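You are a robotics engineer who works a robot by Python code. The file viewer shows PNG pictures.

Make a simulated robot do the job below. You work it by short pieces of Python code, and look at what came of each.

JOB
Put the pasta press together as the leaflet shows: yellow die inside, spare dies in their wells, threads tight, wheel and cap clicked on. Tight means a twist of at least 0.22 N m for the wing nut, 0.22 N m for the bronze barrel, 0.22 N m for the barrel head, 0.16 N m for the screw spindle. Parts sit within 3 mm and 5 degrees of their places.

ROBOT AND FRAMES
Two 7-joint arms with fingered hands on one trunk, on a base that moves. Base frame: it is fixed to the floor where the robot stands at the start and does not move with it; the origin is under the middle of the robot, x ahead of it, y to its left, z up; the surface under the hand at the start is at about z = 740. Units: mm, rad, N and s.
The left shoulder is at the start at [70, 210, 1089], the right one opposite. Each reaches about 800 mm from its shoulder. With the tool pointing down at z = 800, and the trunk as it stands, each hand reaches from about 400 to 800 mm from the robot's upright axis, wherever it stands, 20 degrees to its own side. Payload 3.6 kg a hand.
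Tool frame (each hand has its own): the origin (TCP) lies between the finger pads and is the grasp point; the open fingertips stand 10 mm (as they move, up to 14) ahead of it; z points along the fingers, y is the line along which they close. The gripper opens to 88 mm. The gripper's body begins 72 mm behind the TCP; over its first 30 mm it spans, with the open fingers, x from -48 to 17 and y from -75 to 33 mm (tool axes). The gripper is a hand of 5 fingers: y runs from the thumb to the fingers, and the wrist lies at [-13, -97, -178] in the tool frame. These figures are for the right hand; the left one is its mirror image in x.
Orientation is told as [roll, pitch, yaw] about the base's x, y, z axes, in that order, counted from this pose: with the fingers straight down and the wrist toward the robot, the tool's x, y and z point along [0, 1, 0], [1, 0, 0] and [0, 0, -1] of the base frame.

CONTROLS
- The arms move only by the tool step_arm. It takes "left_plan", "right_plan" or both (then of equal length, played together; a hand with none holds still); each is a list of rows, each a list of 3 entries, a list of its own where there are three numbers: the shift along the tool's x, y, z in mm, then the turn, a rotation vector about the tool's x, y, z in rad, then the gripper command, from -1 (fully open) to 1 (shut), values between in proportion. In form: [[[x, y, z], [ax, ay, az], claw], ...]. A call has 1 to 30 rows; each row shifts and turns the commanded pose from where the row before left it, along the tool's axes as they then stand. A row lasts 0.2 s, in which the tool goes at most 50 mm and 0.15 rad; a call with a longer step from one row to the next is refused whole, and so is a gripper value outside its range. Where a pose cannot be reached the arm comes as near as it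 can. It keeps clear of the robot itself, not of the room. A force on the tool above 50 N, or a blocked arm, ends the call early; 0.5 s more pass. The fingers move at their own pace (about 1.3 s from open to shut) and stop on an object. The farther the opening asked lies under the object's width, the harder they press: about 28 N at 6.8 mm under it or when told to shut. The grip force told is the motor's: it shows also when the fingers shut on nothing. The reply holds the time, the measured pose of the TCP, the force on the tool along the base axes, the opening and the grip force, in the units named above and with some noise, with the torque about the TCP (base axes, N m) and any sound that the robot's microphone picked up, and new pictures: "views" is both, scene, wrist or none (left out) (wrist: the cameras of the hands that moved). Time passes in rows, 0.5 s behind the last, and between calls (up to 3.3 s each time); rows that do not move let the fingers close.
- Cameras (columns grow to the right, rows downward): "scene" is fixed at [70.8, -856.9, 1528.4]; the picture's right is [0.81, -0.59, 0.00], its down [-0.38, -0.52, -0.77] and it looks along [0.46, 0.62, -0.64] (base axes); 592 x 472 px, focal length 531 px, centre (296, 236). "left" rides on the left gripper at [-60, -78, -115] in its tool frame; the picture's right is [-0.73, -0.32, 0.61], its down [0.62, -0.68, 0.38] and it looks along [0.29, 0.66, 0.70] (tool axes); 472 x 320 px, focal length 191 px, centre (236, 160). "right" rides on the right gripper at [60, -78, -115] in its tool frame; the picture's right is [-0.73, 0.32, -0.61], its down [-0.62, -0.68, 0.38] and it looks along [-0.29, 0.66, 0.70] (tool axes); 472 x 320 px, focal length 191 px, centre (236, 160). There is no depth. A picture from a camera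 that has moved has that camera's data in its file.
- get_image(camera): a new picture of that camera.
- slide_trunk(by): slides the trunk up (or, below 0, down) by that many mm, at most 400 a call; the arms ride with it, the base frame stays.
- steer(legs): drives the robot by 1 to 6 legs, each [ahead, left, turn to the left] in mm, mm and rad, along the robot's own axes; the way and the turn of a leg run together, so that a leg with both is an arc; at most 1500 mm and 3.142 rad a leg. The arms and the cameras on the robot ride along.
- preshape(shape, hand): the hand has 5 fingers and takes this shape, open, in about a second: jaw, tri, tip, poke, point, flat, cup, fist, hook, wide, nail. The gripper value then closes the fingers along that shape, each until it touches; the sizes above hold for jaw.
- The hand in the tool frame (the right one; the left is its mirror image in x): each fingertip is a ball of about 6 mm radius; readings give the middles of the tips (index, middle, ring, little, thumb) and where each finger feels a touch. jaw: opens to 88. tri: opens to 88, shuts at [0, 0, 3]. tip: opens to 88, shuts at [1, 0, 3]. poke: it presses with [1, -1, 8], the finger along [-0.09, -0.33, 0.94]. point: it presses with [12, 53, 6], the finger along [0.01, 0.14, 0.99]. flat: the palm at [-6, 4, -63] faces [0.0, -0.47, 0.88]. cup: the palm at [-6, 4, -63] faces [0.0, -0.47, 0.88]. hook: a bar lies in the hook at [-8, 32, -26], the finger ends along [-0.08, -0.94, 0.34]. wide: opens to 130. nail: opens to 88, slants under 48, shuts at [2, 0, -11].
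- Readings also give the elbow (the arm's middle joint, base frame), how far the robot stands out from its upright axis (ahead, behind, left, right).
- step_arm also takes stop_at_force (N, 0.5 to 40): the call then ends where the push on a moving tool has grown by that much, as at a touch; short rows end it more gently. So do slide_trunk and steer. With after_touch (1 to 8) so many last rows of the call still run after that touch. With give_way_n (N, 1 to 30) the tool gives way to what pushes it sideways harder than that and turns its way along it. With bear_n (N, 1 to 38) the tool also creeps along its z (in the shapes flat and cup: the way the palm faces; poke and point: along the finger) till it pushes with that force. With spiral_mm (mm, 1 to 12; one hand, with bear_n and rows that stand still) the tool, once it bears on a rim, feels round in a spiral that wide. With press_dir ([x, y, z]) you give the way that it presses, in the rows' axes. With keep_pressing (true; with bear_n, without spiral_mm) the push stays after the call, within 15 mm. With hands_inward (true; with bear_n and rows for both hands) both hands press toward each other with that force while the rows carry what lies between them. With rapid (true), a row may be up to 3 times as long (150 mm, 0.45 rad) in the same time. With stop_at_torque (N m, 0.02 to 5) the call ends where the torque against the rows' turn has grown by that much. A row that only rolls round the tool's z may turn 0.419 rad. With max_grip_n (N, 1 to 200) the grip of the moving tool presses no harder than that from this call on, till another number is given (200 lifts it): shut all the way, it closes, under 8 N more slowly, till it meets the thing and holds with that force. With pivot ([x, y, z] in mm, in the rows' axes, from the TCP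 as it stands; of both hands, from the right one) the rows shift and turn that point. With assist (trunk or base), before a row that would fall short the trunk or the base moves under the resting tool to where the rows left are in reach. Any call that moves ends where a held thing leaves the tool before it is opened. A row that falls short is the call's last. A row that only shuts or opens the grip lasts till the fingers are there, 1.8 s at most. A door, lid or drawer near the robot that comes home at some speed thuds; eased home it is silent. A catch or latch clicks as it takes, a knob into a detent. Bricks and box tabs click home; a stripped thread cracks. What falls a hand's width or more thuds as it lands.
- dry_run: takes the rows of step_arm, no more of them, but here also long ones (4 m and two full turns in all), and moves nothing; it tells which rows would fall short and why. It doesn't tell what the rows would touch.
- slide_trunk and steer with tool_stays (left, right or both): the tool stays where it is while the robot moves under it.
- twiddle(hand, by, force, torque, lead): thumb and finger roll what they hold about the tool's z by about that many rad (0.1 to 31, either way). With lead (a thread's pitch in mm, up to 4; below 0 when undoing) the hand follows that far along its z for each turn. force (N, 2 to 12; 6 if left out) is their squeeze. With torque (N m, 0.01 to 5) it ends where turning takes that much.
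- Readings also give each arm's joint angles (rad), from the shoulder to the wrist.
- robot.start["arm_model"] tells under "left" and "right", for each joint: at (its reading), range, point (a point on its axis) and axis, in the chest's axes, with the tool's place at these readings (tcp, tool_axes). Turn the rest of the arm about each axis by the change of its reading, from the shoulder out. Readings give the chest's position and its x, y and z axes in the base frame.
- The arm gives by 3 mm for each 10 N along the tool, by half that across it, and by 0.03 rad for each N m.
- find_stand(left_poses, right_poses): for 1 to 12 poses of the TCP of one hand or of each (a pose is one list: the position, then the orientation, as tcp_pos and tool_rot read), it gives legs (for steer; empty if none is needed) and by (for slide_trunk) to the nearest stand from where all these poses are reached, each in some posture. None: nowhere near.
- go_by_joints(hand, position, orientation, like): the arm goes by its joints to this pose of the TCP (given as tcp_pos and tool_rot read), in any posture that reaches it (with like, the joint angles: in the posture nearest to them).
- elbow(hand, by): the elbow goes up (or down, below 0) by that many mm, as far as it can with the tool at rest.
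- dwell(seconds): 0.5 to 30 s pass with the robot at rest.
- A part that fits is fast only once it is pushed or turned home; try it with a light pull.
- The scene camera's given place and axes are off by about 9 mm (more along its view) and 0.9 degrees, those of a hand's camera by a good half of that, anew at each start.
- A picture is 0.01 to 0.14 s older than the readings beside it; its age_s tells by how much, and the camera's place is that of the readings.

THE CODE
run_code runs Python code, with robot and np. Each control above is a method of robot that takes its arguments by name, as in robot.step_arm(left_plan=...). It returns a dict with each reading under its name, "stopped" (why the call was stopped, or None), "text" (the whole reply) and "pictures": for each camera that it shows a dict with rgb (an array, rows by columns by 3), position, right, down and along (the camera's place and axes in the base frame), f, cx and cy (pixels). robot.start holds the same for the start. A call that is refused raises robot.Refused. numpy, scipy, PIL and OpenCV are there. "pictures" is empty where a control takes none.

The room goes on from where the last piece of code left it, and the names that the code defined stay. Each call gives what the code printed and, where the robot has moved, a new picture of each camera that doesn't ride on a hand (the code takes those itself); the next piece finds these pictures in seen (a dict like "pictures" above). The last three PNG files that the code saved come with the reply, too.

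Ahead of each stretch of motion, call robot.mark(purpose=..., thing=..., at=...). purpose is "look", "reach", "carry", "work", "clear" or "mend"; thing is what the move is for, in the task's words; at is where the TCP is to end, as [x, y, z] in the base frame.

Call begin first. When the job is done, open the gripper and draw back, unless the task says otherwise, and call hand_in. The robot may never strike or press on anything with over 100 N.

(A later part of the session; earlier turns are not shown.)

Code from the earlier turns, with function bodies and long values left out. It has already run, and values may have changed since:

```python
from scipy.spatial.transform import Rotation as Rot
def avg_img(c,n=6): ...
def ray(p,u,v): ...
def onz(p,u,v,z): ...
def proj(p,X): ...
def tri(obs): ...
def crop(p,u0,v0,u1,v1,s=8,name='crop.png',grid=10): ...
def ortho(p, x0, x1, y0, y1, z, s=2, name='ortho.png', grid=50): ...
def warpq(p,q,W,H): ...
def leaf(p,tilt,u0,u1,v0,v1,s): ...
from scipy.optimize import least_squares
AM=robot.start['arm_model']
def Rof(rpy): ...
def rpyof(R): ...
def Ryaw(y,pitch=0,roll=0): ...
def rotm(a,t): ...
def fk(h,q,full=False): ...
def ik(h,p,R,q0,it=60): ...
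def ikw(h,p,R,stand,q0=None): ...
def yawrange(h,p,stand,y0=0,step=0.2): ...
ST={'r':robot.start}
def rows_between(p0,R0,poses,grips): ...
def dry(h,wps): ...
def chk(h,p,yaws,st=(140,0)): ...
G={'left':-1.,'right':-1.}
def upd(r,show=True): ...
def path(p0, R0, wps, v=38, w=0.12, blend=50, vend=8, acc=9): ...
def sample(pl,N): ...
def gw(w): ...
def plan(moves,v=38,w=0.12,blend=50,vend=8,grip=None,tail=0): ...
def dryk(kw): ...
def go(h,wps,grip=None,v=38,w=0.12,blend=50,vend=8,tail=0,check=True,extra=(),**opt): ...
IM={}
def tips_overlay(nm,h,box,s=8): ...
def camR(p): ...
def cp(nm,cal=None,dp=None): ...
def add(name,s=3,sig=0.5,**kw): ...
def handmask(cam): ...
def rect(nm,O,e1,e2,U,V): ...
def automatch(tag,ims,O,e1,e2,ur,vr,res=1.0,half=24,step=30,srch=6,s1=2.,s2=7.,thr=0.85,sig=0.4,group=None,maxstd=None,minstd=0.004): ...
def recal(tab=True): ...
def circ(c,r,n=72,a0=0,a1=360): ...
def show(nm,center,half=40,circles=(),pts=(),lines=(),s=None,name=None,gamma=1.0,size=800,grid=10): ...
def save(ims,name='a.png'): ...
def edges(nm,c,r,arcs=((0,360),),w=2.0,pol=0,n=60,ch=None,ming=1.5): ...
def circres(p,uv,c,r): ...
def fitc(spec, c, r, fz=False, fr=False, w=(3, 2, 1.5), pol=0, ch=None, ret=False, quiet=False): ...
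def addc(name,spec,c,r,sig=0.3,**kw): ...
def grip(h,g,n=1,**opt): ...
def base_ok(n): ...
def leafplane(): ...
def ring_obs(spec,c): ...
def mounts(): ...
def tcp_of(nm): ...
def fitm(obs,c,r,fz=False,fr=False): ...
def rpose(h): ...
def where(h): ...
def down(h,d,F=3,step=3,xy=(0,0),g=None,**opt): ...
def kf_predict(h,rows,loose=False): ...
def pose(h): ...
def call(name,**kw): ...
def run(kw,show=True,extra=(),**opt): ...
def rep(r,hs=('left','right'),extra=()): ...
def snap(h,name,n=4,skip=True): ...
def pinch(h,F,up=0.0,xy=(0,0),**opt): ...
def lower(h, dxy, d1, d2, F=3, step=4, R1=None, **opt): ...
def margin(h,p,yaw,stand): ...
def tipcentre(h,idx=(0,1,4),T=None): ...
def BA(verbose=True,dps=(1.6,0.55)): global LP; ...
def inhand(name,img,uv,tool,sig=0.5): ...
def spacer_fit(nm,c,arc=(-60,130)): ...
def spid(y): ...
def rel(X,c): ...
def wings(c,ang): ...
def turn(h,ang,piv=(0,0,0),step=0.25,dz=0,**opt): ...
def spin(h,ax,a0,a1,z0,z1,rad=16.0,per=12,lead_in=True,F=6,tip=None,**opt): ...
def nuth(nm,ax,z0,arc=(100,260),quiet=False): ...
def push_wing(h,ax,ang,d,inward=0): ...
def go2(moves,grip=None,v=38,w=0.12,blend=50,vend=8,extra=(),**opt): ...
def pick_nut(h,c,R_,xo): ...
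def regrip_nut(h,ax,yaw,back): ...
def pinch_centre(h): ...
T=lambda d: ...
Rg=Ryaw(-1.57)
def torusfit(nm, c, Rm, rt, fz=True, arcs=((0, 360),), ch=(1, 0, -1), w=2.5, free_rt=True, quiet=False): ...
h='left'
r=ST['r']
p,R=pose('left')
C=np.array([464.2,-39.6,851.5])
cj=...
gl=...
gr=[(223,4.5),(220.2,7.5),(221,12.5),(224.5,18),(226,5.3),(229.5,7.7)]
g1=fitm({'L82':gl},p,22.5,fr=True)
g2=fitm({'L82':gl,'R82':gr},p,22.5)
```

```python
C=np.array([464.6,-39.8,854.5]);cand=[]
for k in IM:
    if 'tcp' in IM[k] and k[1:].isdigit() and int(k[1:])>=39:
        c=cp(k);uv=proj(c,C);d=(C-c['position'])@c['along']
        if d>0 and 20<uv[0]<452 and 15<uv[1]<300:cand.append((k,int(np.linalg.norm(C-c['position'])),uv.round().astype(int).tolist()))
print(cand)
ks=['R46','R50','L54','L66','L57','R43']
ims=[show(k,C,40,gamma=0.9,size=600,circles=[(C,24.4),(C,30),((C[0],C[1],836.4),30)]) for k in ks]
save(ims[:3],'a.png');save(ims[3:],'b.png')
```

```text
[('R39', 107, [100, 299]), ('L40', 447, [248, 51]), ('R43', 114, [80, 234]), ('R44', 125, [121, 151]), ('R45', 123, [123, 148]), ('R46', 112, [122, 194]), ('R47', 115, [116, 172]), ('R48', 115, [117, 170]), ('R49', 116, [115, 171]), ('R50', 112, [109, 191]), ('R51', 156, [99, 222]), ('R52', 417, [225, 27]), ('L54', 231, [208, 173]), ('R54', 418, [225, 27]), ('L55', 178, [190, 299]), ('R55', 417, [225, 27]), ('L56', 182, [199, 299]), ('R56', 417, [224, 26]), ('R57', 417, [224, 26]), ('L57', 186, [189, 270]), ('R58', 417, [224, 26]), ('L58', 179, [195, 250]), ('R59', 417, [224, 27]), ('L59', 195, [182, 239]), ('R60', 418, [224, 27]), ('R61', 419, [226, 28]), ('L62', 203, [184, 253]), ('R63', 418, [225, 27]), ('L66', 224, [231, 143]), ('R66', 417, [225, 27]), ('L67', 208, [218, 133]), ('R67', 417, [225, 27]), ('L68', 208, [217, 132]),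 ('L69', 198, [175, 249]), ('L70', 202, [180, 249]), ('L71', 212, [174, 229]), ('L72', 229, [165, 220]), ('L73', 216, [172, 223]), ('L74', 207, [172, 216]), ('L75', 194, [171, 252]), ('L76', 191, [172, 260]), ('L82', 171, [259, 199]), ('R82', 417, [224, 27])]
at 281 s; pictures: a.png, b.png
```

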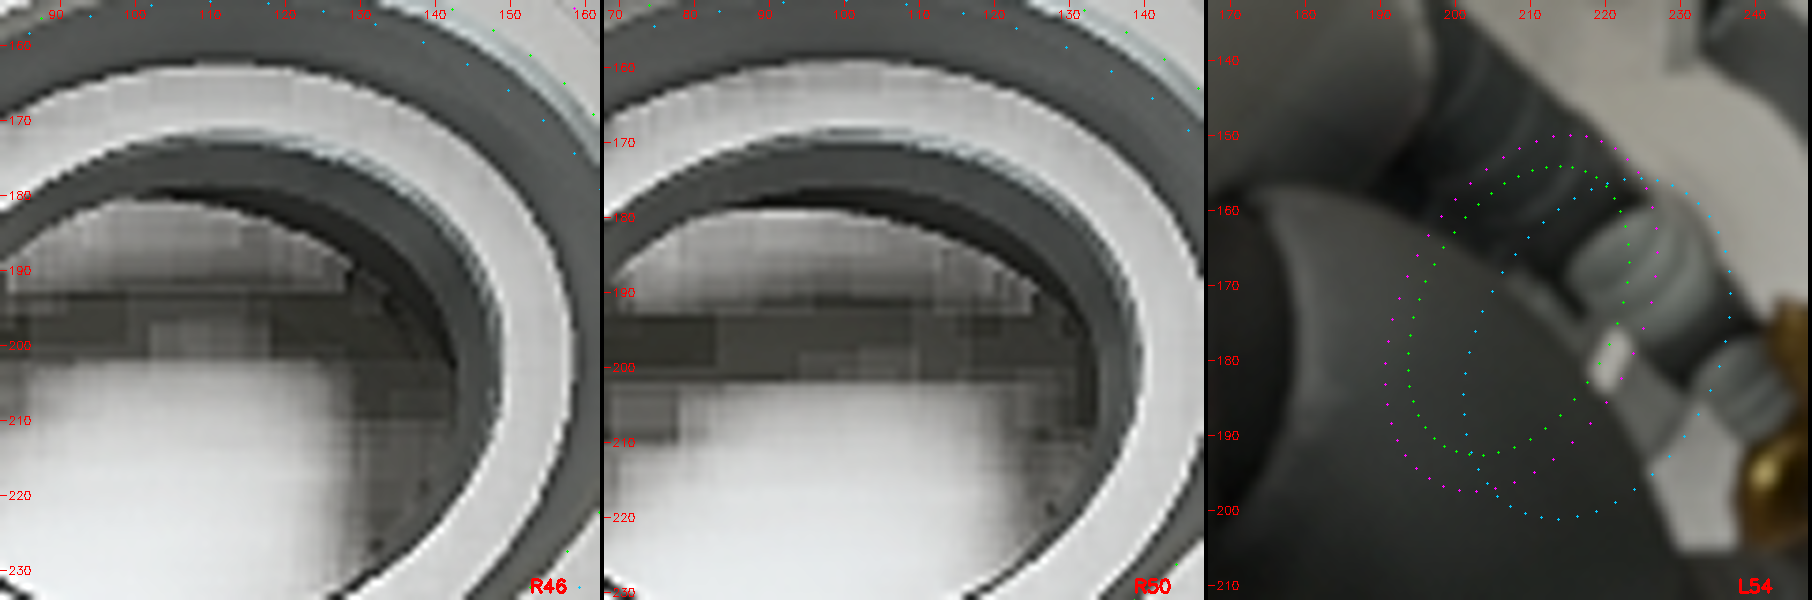

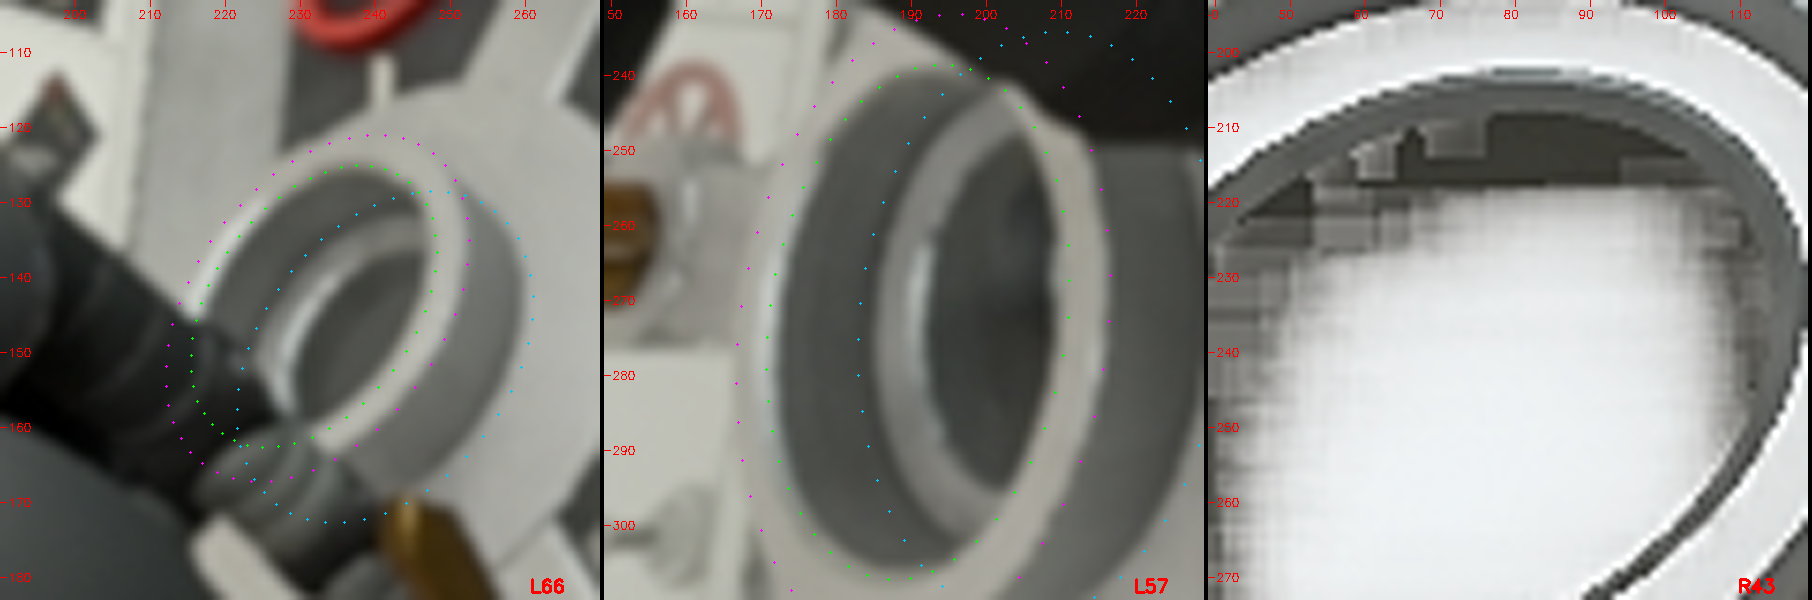

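```python
cj=fitc({'L57':None,'L66':[(-130,130)],'L59':None,'L70':None,'R82':[(150,360)]},C,23.6,w=(2,1.5,1.2))
for k in ('L57','L66','L70','L82'):
    fitc({k:[(90,300)] if k=='L82' else None},cj[:3],cj[3],fz=True,fr=True,w=(2,1.5))
```

```text
circle [464.47 -40.02 854.44  23.61] n 172 med 0.26
circle [463.89 -39.79 854.44  23.61] n 49 med 0.26
circle [465.06 -40.48 854.44  23.61] n 55 med 0.29
circle [464.49 -40.29 854.44  23.61] n 49 med 0.2
circle [463.73 -39.85 854.44  23.61] n 27 med 0.27
at 281 s; pictures: none, as the robot has not moved
```

```python
h='left'
COL=np.array([464.5,-40.0,854.4])
p,R=pose(h)
r=down(h,11.5,3,2.9,xy=(-0.7,-1.9))
where(h)
snap(h,'L83');snap('right','R83')
p,R=pose(h);gc=p+R@np.array([-0.6,-0.4,3.1])
save([show('L83',COL+[0,0,5],45,gamma=1.0,size=900,circles=[(COL,23.6),(COL,30),(gc,22.5)]),show('R83',COL+[0,0,5],24,gamma=0.9,size=900,grid=5,circles=[(COL,23.6),(COL,30),(gc,22.5)])])
```

```text
rows 4 t 282.3 stopped: stopped in row 4 (left hand): the held thing left the tool; the commanded pose is now the measured one
  left [465.4, -41.1, 866.9] [0.0, 0.004, -1.565] F [-0.2, 0.4, -0.7] T [0.02, 0.01, 0.0] w 28.5 gf 4.0
   left joints allow a turn about the tool's z of : [1.571, -0.175]
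  > left [464.64 -42.05 866.92] [    0.34     3.22 -1565.27]
at 283 s; pictures: scene, a.png
```

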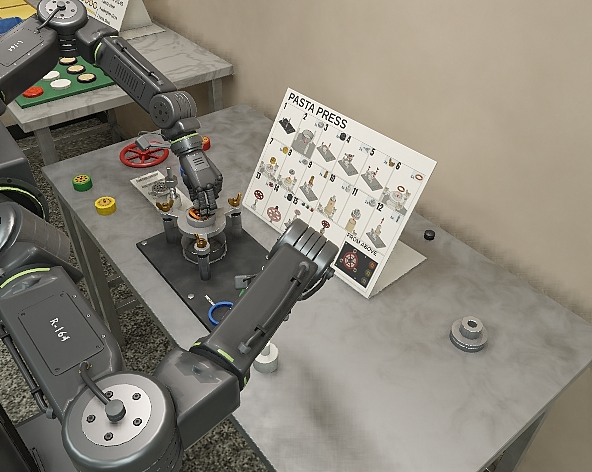

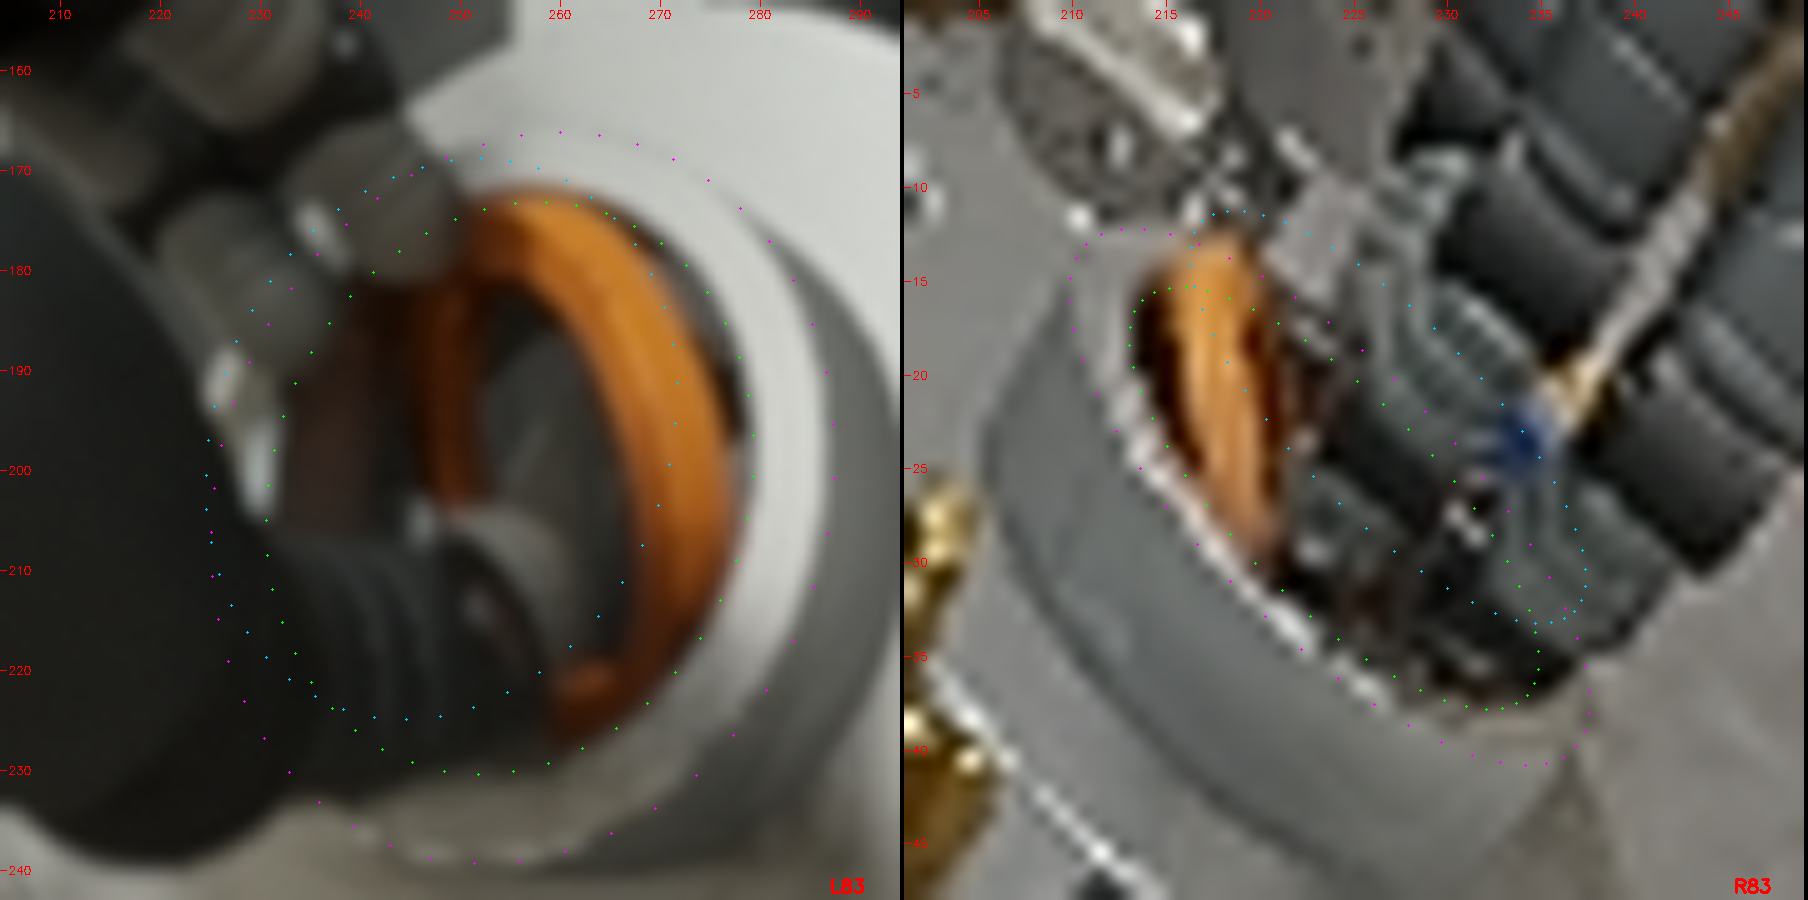

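```python
r=ST['r'];print(r['left_fingertips'],r['left_gripper_width'],G)
snap('left','L84');snap('right','R84');snap('scene','S84')
save([show('L84',COL+[0,0,0],40,gamma=0.6,size=800,grid=5),show('R84',COL+[0,0,0],20,gamma=0.7,size=800,grid=5)],'a.png')
save([show('S84',COL+[0,0,0],20,gamma=0.8,size=800,grid=5,circles=[(COL,23.6),(COL,30)])],'b.png')
```

```text
[[-7.1, 18.5, 2.8], [7.2, 19.2, 3.2], [21.0, -3.9, -53.0], [31.2, -4.9, -56.8], [-0.7, -18.2, 2.2]] 28.5 {'left': 1.0, 'right': -0.36363636363636354}
at 285 s; pictures: a.png, b.png
```

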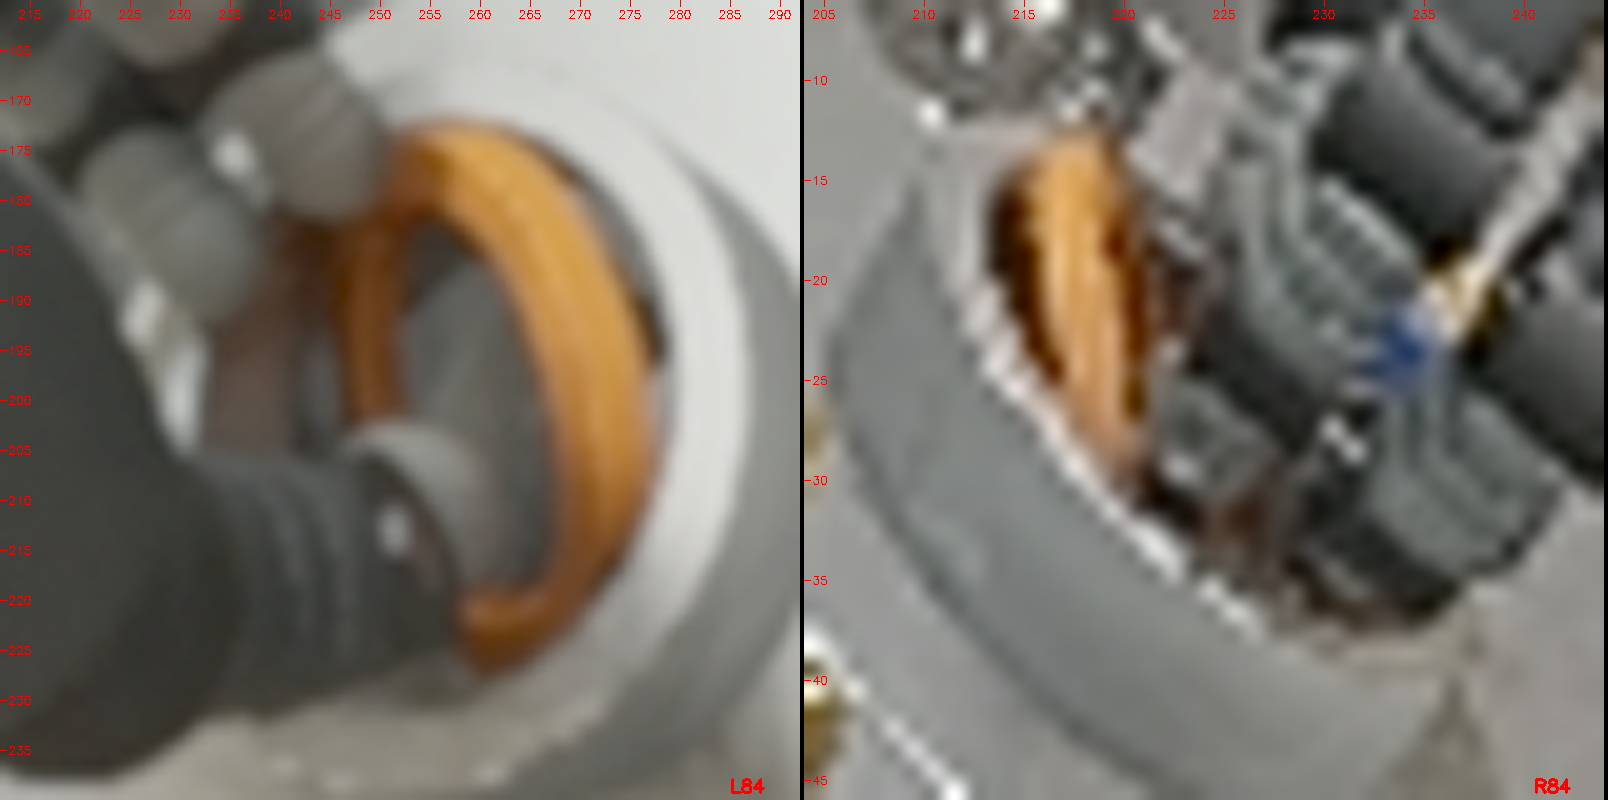

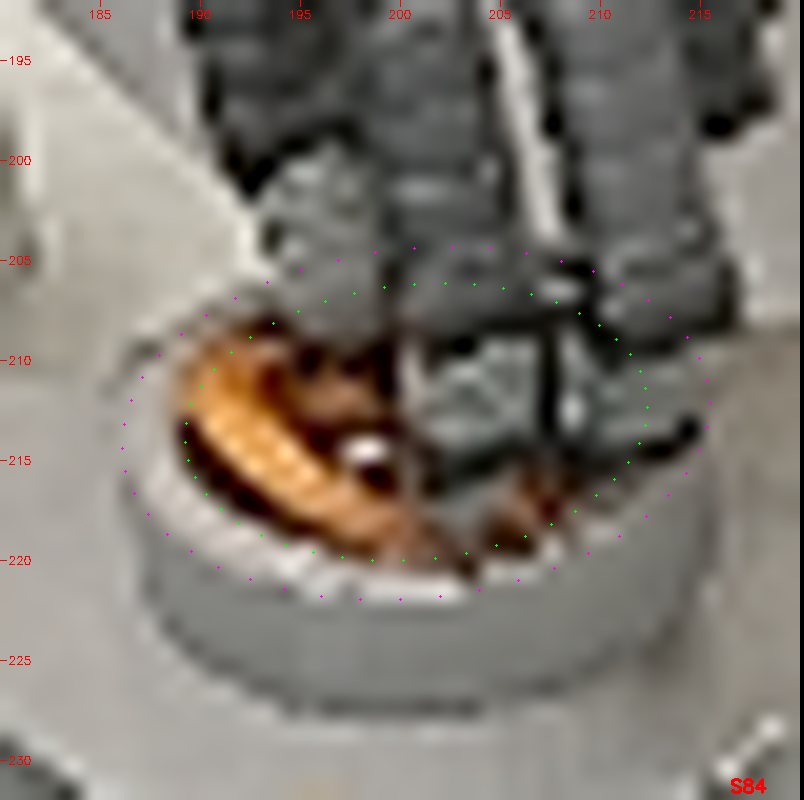

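```python
def tring(x,Rm,n=360):
    a=np.linspace(0,2*np.pi,n,endpoint=False);Rr=Rot.from_rotvec([x[3],x[4],0]).as_matrix()
    return x[:3]+(Rr@np.stack([Rm*np.cos(a),Rm*np.sin(a),0*a])).T
def fit_tring(obs,x0,Rm):
    def f(x):
        P=tring(x,Rm,1440);o=[]
        for k,uv in obs.items():
            q=proj(cp(k),P);o+=[np.linalg.norm(q-np.array(e),axis=1).min() for e in uv]
        return np.array(o)
    s=least_squares(f,np.array(x0,float),x_scale=[1,1,1,.05,.05],diff_step=None,loss='soft_l1');print(s.x,s.fun.round(1));return s.x
x=fit_tring({'L84':[(258,176),(264,180),(269,190),(272,200),(272,210),(269,219),(264,223.5),(260,222.5),(249.5,200),(248.7,192),(249.5,184),(253,178)],'R84':[(218,15),(217.7,20),(218.5,25),(220,29)],'S84':[(191,212),(193,215),(197,217.5),(201,219)]},[464,-40,848,0,0.5],19.8)
P=tring(x,19.8);hi=P[P[:,2].argmax()];lo=P[P[:,2].argmin()];print('tilt',np.degrees(np.hypot(x[3],x[4])),'hi',hi,'lo',lo)
save([show('L84',COL,40,gamma=0.6,size=800,pts=P[::15]),show('R84',COL,20,gamma=0.7,size=800,pts=P[::15])],'a.png')
```

```text
[461.38 -40.4  849.03   0.01   0.64] [0.2 0.  0.3 0.4 0.1 0.6 0.1 0.  0.3 0.  0.2 0.3 0.  0.1 0.  0.5 0.2 0.4 0.2 0.3]
tilt 36.83530723327574 hi [445.54 -40.12 860.9 ] lo [477.23 -40.68 837.16]
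at 285 s; pictures: a.png
```

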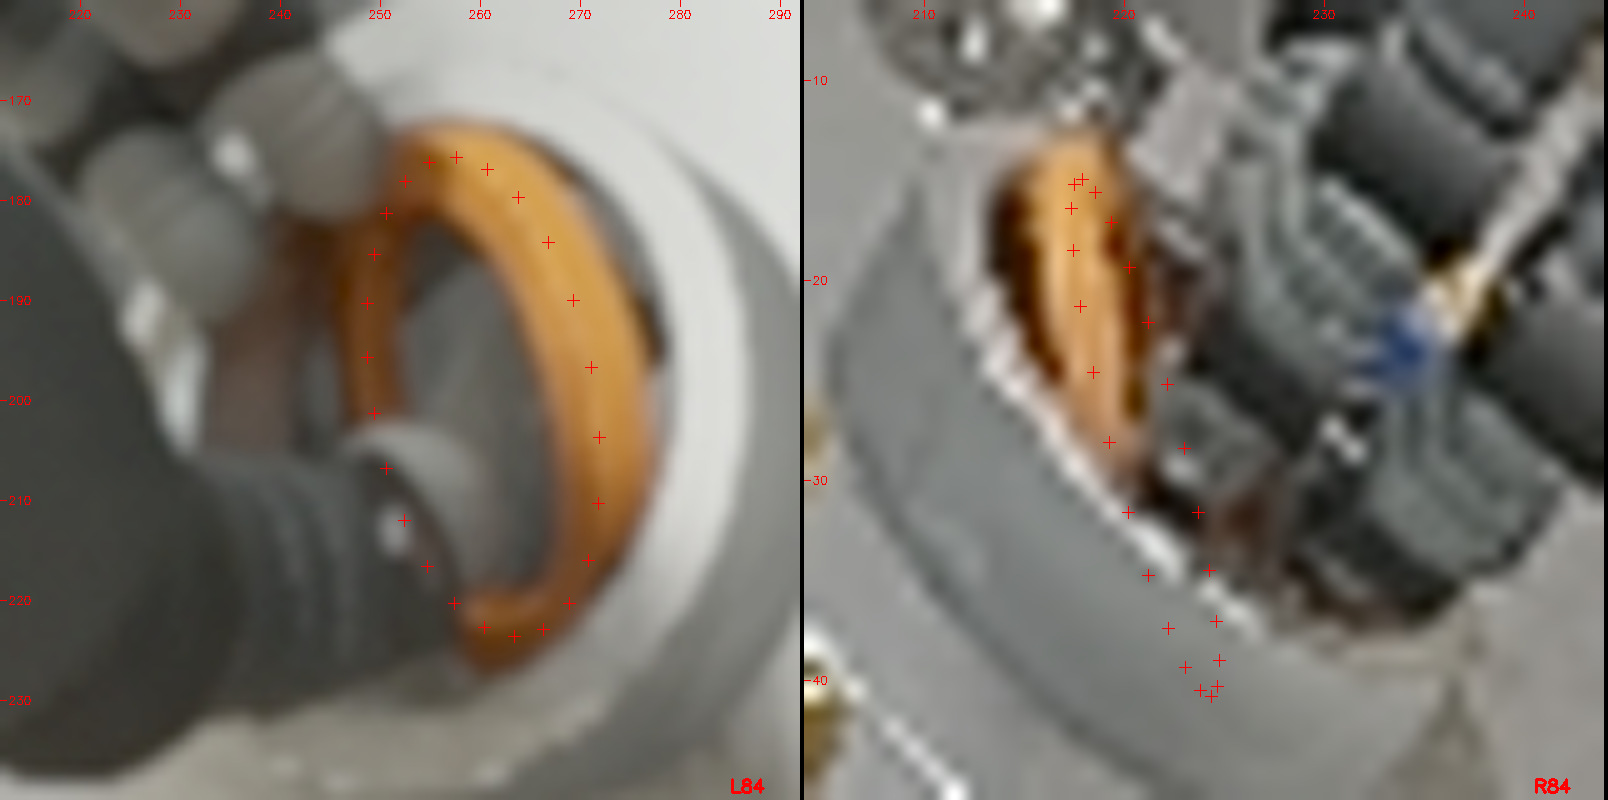

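```python
h='left'
robot.mark(purpose='mend',thing='orange gasket',at=[453.8,-16.2,858])
p,R=pose(h)
go(h,[(p+[0,0,11],Rg),((453.8,-16.2,877),Rg)],grip=gw(36),v=12,blend=6,vend=4,extra=('fingertips',))
p,R=pose(h);f=p+R@np.array(ST['r']['left_fingertips'][0]);print('index',f)
r=down(h,18,4,2.25,xy=(0,0))
p,R=pose(h);f=p+R@np.array(ST['r']['left_fingertips'][0]);print('index',f)
snap(h,'L85',n=2);snap('right','R85',n=2)
save([show('L85',COL,45,gamma=0.7,size=800,grid=5,circles=[(COL,23.6)]),show('R85',COL,20,gamma=0.7,size=800,grid=5,circles=[(COL,23.6)])],'a.png')
```

```text
rows 4 t 286.9 stopped: None
  left [455.3, -18.1, 875.4] [-0.003, -0.002, -1.57] F [0.4, 0.4, -0.6] T [-0.04, 0.02, 0.0] w 34.2 gf 0.2
   left_fingertips : [[-7.1, 23.8, 3.0], [7.5, 24.1, 3.6], [21.2, -5.7, -46.5], [30.2, -6.9, -51.9], [-0.3, -24.5, 3.2]]
   left joints allow a turn about the tool's z of : [1.745, -0.175]
index [447.38 -40.66 873.27]
rows 8 t 288.2 stopped: stopped in row 4 (left hand): the force on the tool changed by as much as was asked; the commanded pose now lies on the row's line, as far along as the tool got
  left [454.5, -15.3, 875.1] [-0.003, -0.002, -1.569] F [0.4, -0.2, 1.9] T [-0.05, 0.01, -0.03] w 34.2 gf 0.1
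   left_touch : [[-9.8, 25.0, 10.2], None, None, None, None]
   left joints allow a turn about the tool's z of : [1.745, -0.175]
index [446.31 -39.84 870.51]
at 288 s; pictures: scene, a.png
```

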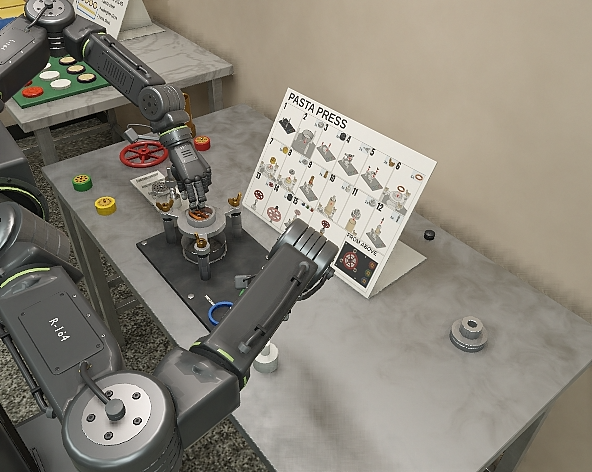

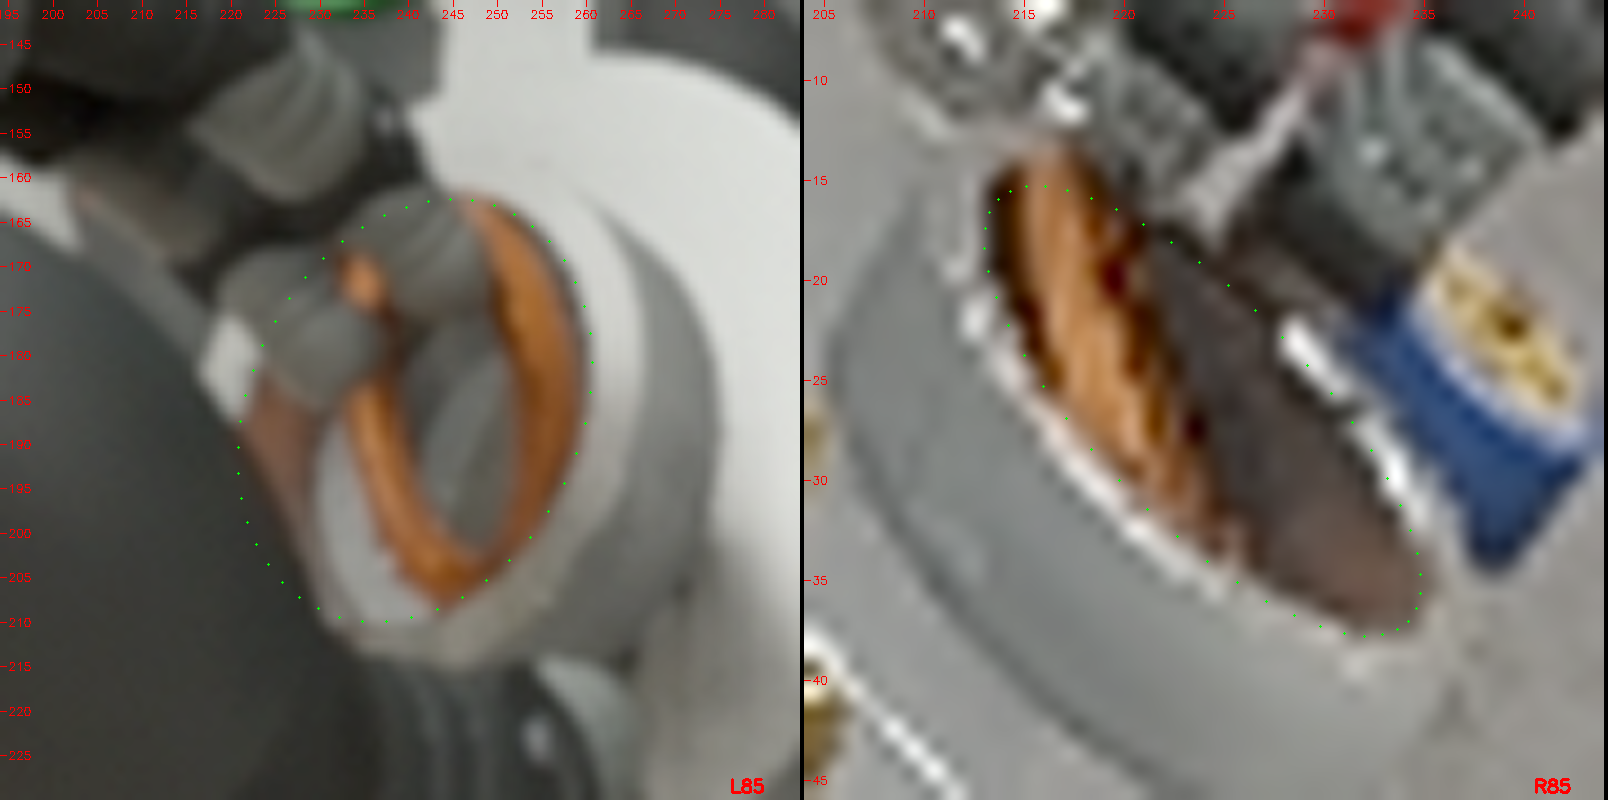

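```python
x2=fit_tring({'L85':[(248.5,165),(253,173),(255.5,183),(254.5,193),(250,202),(245,205.5),(240.5,202),(237,193),(235,185),(235,171)],'R85':[(216.7,15),(216.7,20),(218.3,25),(221,30),(223.5,32.5)]},x,19.8)
P=tring(x2,19.8);hi=P[P[:,2].argmax()];lo=P[P[:,2].argmin()];print('tilt',np.degrees(np.hypot(x2[3],x2[4])),'hi',hi,'lo',lo)
# ledge
lo_=fitm({'R46':[(112,162.3),(125,163.5),(140,169),(152,180),(158,196),(156,215),(148,228),(95,164.5)],'L66':[(224,149),(230,139),(238,133),(245,131.5)],'L57':[(186,275),(188,260),(194,247),(188,290),(195,301)]},[464.5,-40,838],23.6)
li_=fitm({'R46':[(113,171),(128,173.5),(142,183),(149,198),(146,215),(136,229),(95,175)],'L66':[(227.5,152),(232,143),(239,137),(245,135.3)],'L57':[(190.5,275),(193,260),(199,250),(193,287),(200,295)]},[464.5,-40,838],18)
save([show('R46',COL,75,size=800,circles=[(lo_[:3],lo_[3]),(li_[:3],li_[3])]),show('L85',COL,40,gamma=0.7,size=800,pts=P[::15],circles=[(lo_[:3],lo_[3]),(li_[:3],li_[3])])])
```

```text
[461.25 -41.19 850.12  -0.04   0.54] [0.4 0.1 0.3 0.2 0.5 1.4 0.6 0.7 0.4 1.  0.1 0.4 0.2 0.7 1.2]
tilt 30.894889405662127 hi [444.29 -42.35 860.29] lo [478.2  -40.02 839.95]
circle [463.42 -39.88 840.21  23.34] [ 0.2  0.1 -0.4 -0.3  0.3 -0.   0.1 -0.  -1.1 -0.5 -0.2  0.2  0.8  0.4 -0.7  0.4 -0.2]
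circle [463.21 -40.1  838.2   18.67] [-0.1 -0.1  0.1  0.2  0.4 -0.6  0.4 -0.8  0.   0.2  0.1  0.   0.1 -0.2 -0.1 -0.3]
at 288 s; pictures: a.png
```

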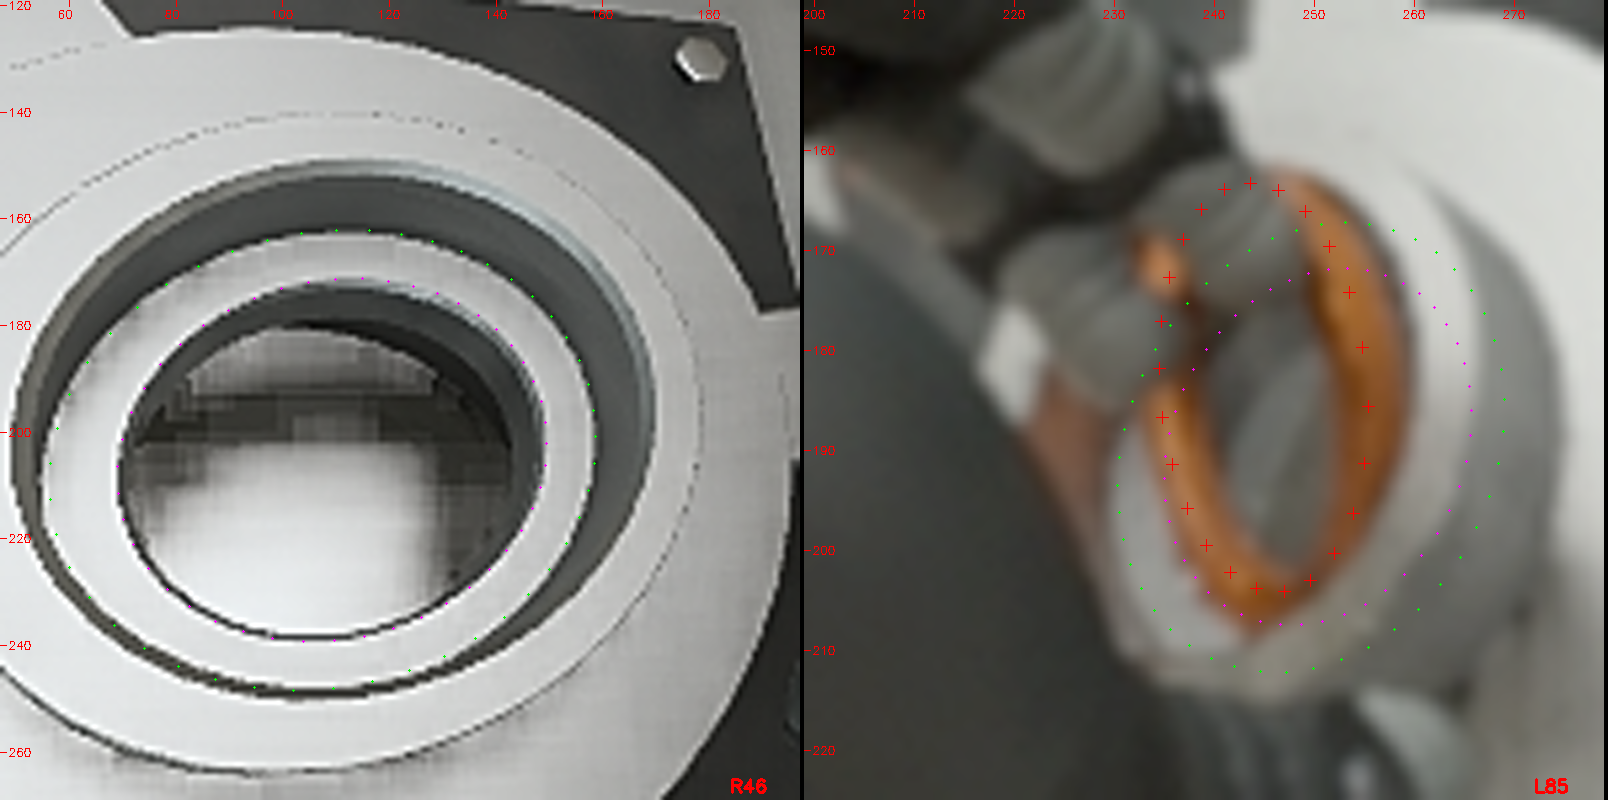

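```python
h='left'
Rt=Ryaw(0.0,0.47)
hi=np.array([445.2,-41,860.6])
tg=hi-Rt@np.array([0,-2,1.5]);pre=tg-Rt[:,2]*22
st=(40.5,-39.2,0,1087)
print(ikw(h,tg,Rt,st),AM[h]['range'])
p,R=pose(h)
wps=[(p+[0,0,16],Rg),(pre+[0,0,8],Ryaw(-0.15,0.42)),(pre,Rt)]
print(dry(h,wps+[(tg,Rt)]))
```

```text
(array([ 1.92,  0.3 , -2.02,  1.92,  1.59, -1.14,  1.58]), np.float64(0.005276973648289945), np.float64(8.91070026169148e-05)) [[-1.15192, 2.96706], [-0.40143, 2.56563], [-2.56563, 2.56563], [0.03491, 2.51327], [-2.86234, 2.86234], [-1.41372, 1.41372], [-3.00197, 3.00197]]
{'stopped': None, 'text': 'every row is in reach\nleft fingertips at the last pose, as now bent (base frame): [[466.0, -50.0, 846.0], [467.0, -35.0, 847.0], [462.0, -21.0, 904.0], [464.0, -11.0, 910.0], [423.0, -42.0, 869.0]]', 'every row is in reach': '', 'left fingertips at the last pose, as now bent (base frame)': [[466.0, -50.0, 846.0], [467.0, -35.0, 847.0], [462.0, -21.0, 904.0], [464.0, -11.0, 910.0], [423.0, -42.0, 869.0]], 'pictures': {}}
at 288 s; pictures: scene
```

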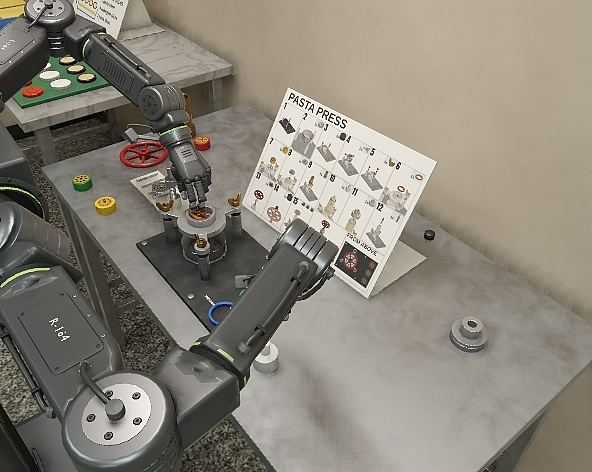

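```python
robot.mark(purpose='mend',thing='orange gasket',at=[float(a) for a in tg.round(1)])
go(h,wps,grip=gw(22),v=20,blend=8,vend=4,extra=('fingertips',))
snap(h,'L86',n=3);snap('right','R86',n=3)
save([show('L86',COL,45,gamma=0.7,size=800,grid=5,circles=[(COL,23.6)],pts=tring(x,19.8)[::15]),show('R86',COL,20,gamma=0.7,size=800,grid=5,circles=[(COL,23.6)],pts=tring(x,19.8)[::15])],'a.png')
```

```text
rows 16 t 291.9 stopped: None
  left [457.3, -42.7, 880.4] [0.002, 0.471, 0.002] F [-0.7, 0.4, 0.3] T [-0.02, -0.02, 0.01] w 21.2 gf 0.0
   left_fingertips : [[-7.5, 17.4, 4.2], [6.5, 17.5, 2.1], [20.6, -5.2, -47.4], [30.2, -6.9, -51.9], [0.1, -17.5, 1.1]]
   left joints allow a turn about the tool's z of : [2.094, -1.047]
at 292 s; pictures: scene, a.png
```

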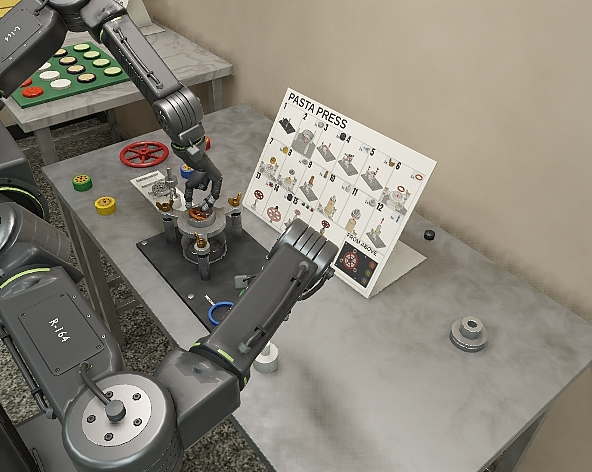

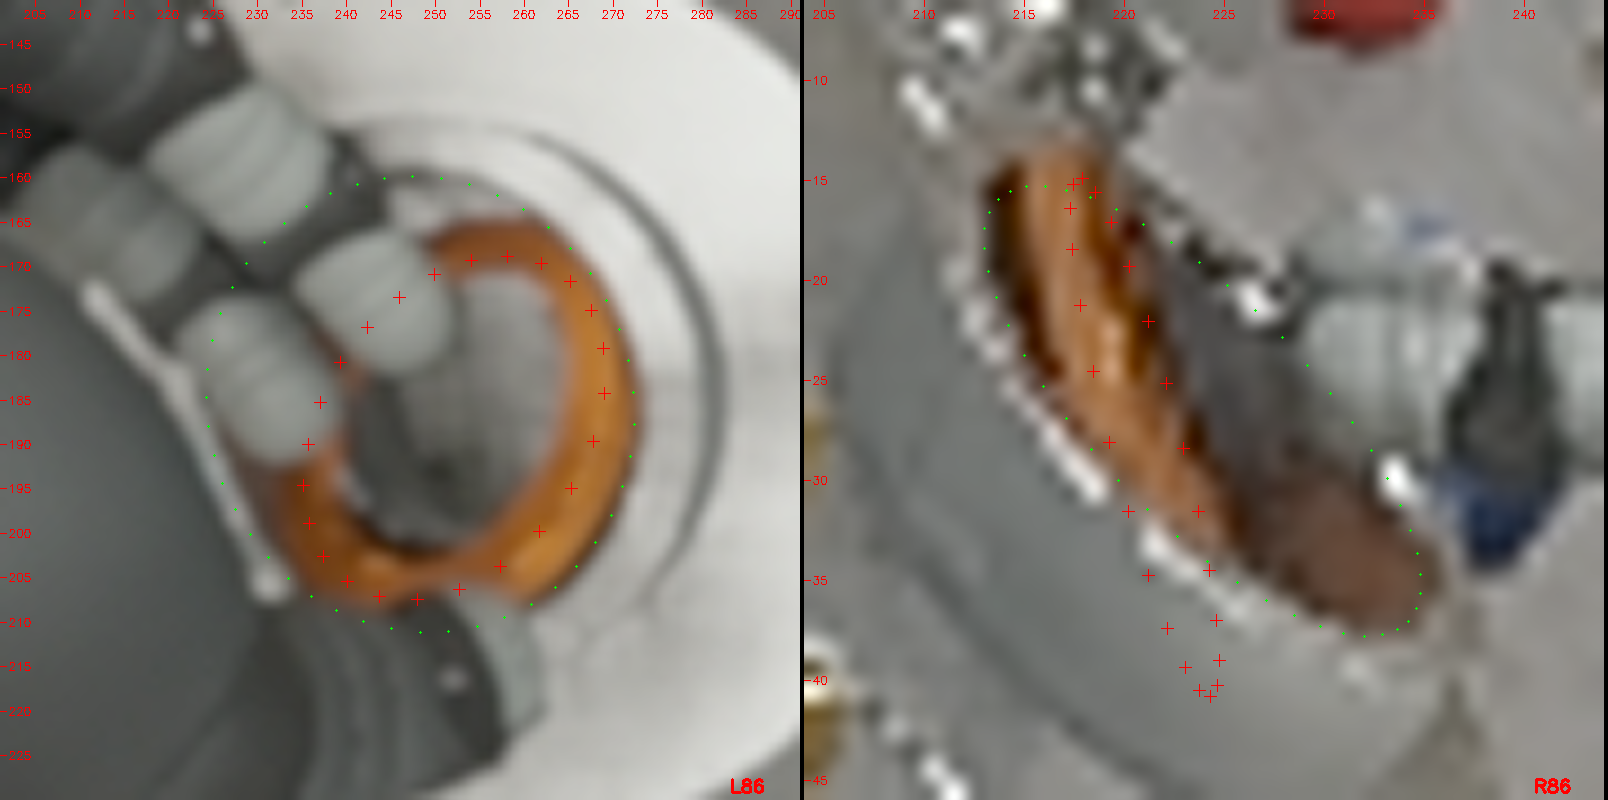

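```python
obs={'L86':[(251,168.7),(257.5,167.3),(264,170.5),(268,178),(269,187),(267,196),(262,203),(243,204.8),(237.5,201),(235.5,195)],
'L85':[(248.5,165),(253,173),(255.5,183),(254.5,193),(250,202),(245,205.5),(240.5,202),(237,193),(235,185),(235,171)],'R86':[(217,15),(216.7,20),(218.3,25),(221,30),(223.5,32.5)]}
x3=fit_tring(obs,x2,19.8)
P=tring(x3,19.8);hi=P[P[:,2].argmax()];lo=P[P[:,2].argmin()];print('tilt',np.degrees(np.hypot(x3[3],x3[4])),'hi',hi,'lo',lo)
x4=fit_tring({k:obs[k] for k in ('L86','R86')},x2,19.8)
P=tring(x4,19.8);hi=P[P[:,2].argmax()];lo=P[P[:,2].argmin()];print('tilt',np.degrees(np.hypot(x4[3],x4[4])),'hi',hi,'lo',lo)
fitc({'L86':None},COL,23.6,fz=True,fr=True,w=(2,1.5))
where('left')
```

```text
[461.18 -41.18 850.21  -0.05   0.53] [0.2 0.2 0.3 0.9 0.3 0.6 0.8 1.7 0.  0.2 0.2 0.3 0.1 0.3 0.5 1.4 0.6 0.9 0.5 0.8 0.1 0.3 0.2 0.7 1.3]
tilt 30.451302415219686 hi [444.18 -42.68 860.25] lo [478.19 -39.69 840.18]
[460.9  -40.99 850.08  -0.09   0.51] [0.3 0.3 0.1 0.5 0.1 0.4 0.3 1.8 0.3 0.7 0.5 0.1 0.2 0.4 1. ]
tilt 29.4670434414528 hi [443.92 -43.99 859.82] lo [477.87 -37.99 840.34]
circle [463.94 -40.93 854.4   23.6 ] n 46 med 0.25
  > left [457.07 -42.28 880.34] [  2.14 470.43   1.29]
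at 292 s; pictures: none, as the robot has not moved
```

```python
h='left'
hi=np.array([444.0,-41,859.8]);tg=hi-Rt@np.array([0,-2,1.6])
p,R=pose(h);d=R.T@(tg-p);print(d)
rows=[[[d[0],d[1],8],[0,0,0],G[h]]]+[[[0,0,(d[2]-8)/4],[0,0,0],G[h]]]*4
r=run({h+'_plan':rows},stop_at_force=3.5)
where(h)
if not r['stopped']:
    r=pinch(h,5)
    snap(h,'L87',n=3);snap('right','R87',n=3)
    save([show('L87',COL,45,gamma=0.7,size=800,grid=5,circles=[(COL,23.6)],pts=tring(x4,19.8)[::15]),show('R87',COL,20,gamma=0.7,size=800,grid=5,circles=[(COL,23.6)],pts=tring(x4,19.8)[::15])],'a.png')
```

```text
[ 1.25 -0.34 22.63]
rows 5 t 293.8 stopped: None
  left [445.1, -41.5, 861.2] [0.006, 0.465, 0.002] F [0.1, 0.6, 4.3] T [0.01, -0.22, -0.02] w 21.0 gf 0.0
   left joints allow a turn about the tool's z of : [2.269, -1.222]
  > left [445.59 -40.97 860.63] [  4.5  466.22   1.65]
rows 1 t 295.4 stopped: None
  left [448.1, -40.4, 861.9] [0.003, 0.469, 0.001] F [4.9, -2.8, 2.3] T [0.01, -0.01, -0.03] w 0.1 gf 4.9
   left_mean force : [1.73, 1.23, 3.81]
   left_fingertips : [[-8.3, 5.0, 4.1], [6.4, 0.2, 3.5], [21.6, -6.1, -47.5], [31.2, -6.9, -54.2], [-0.5, -0.9, 1.5]]
   left joints allow a turn about the tool's z of : [2.269, -1.222]
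at 296 s; pictures: scene, a.png
```

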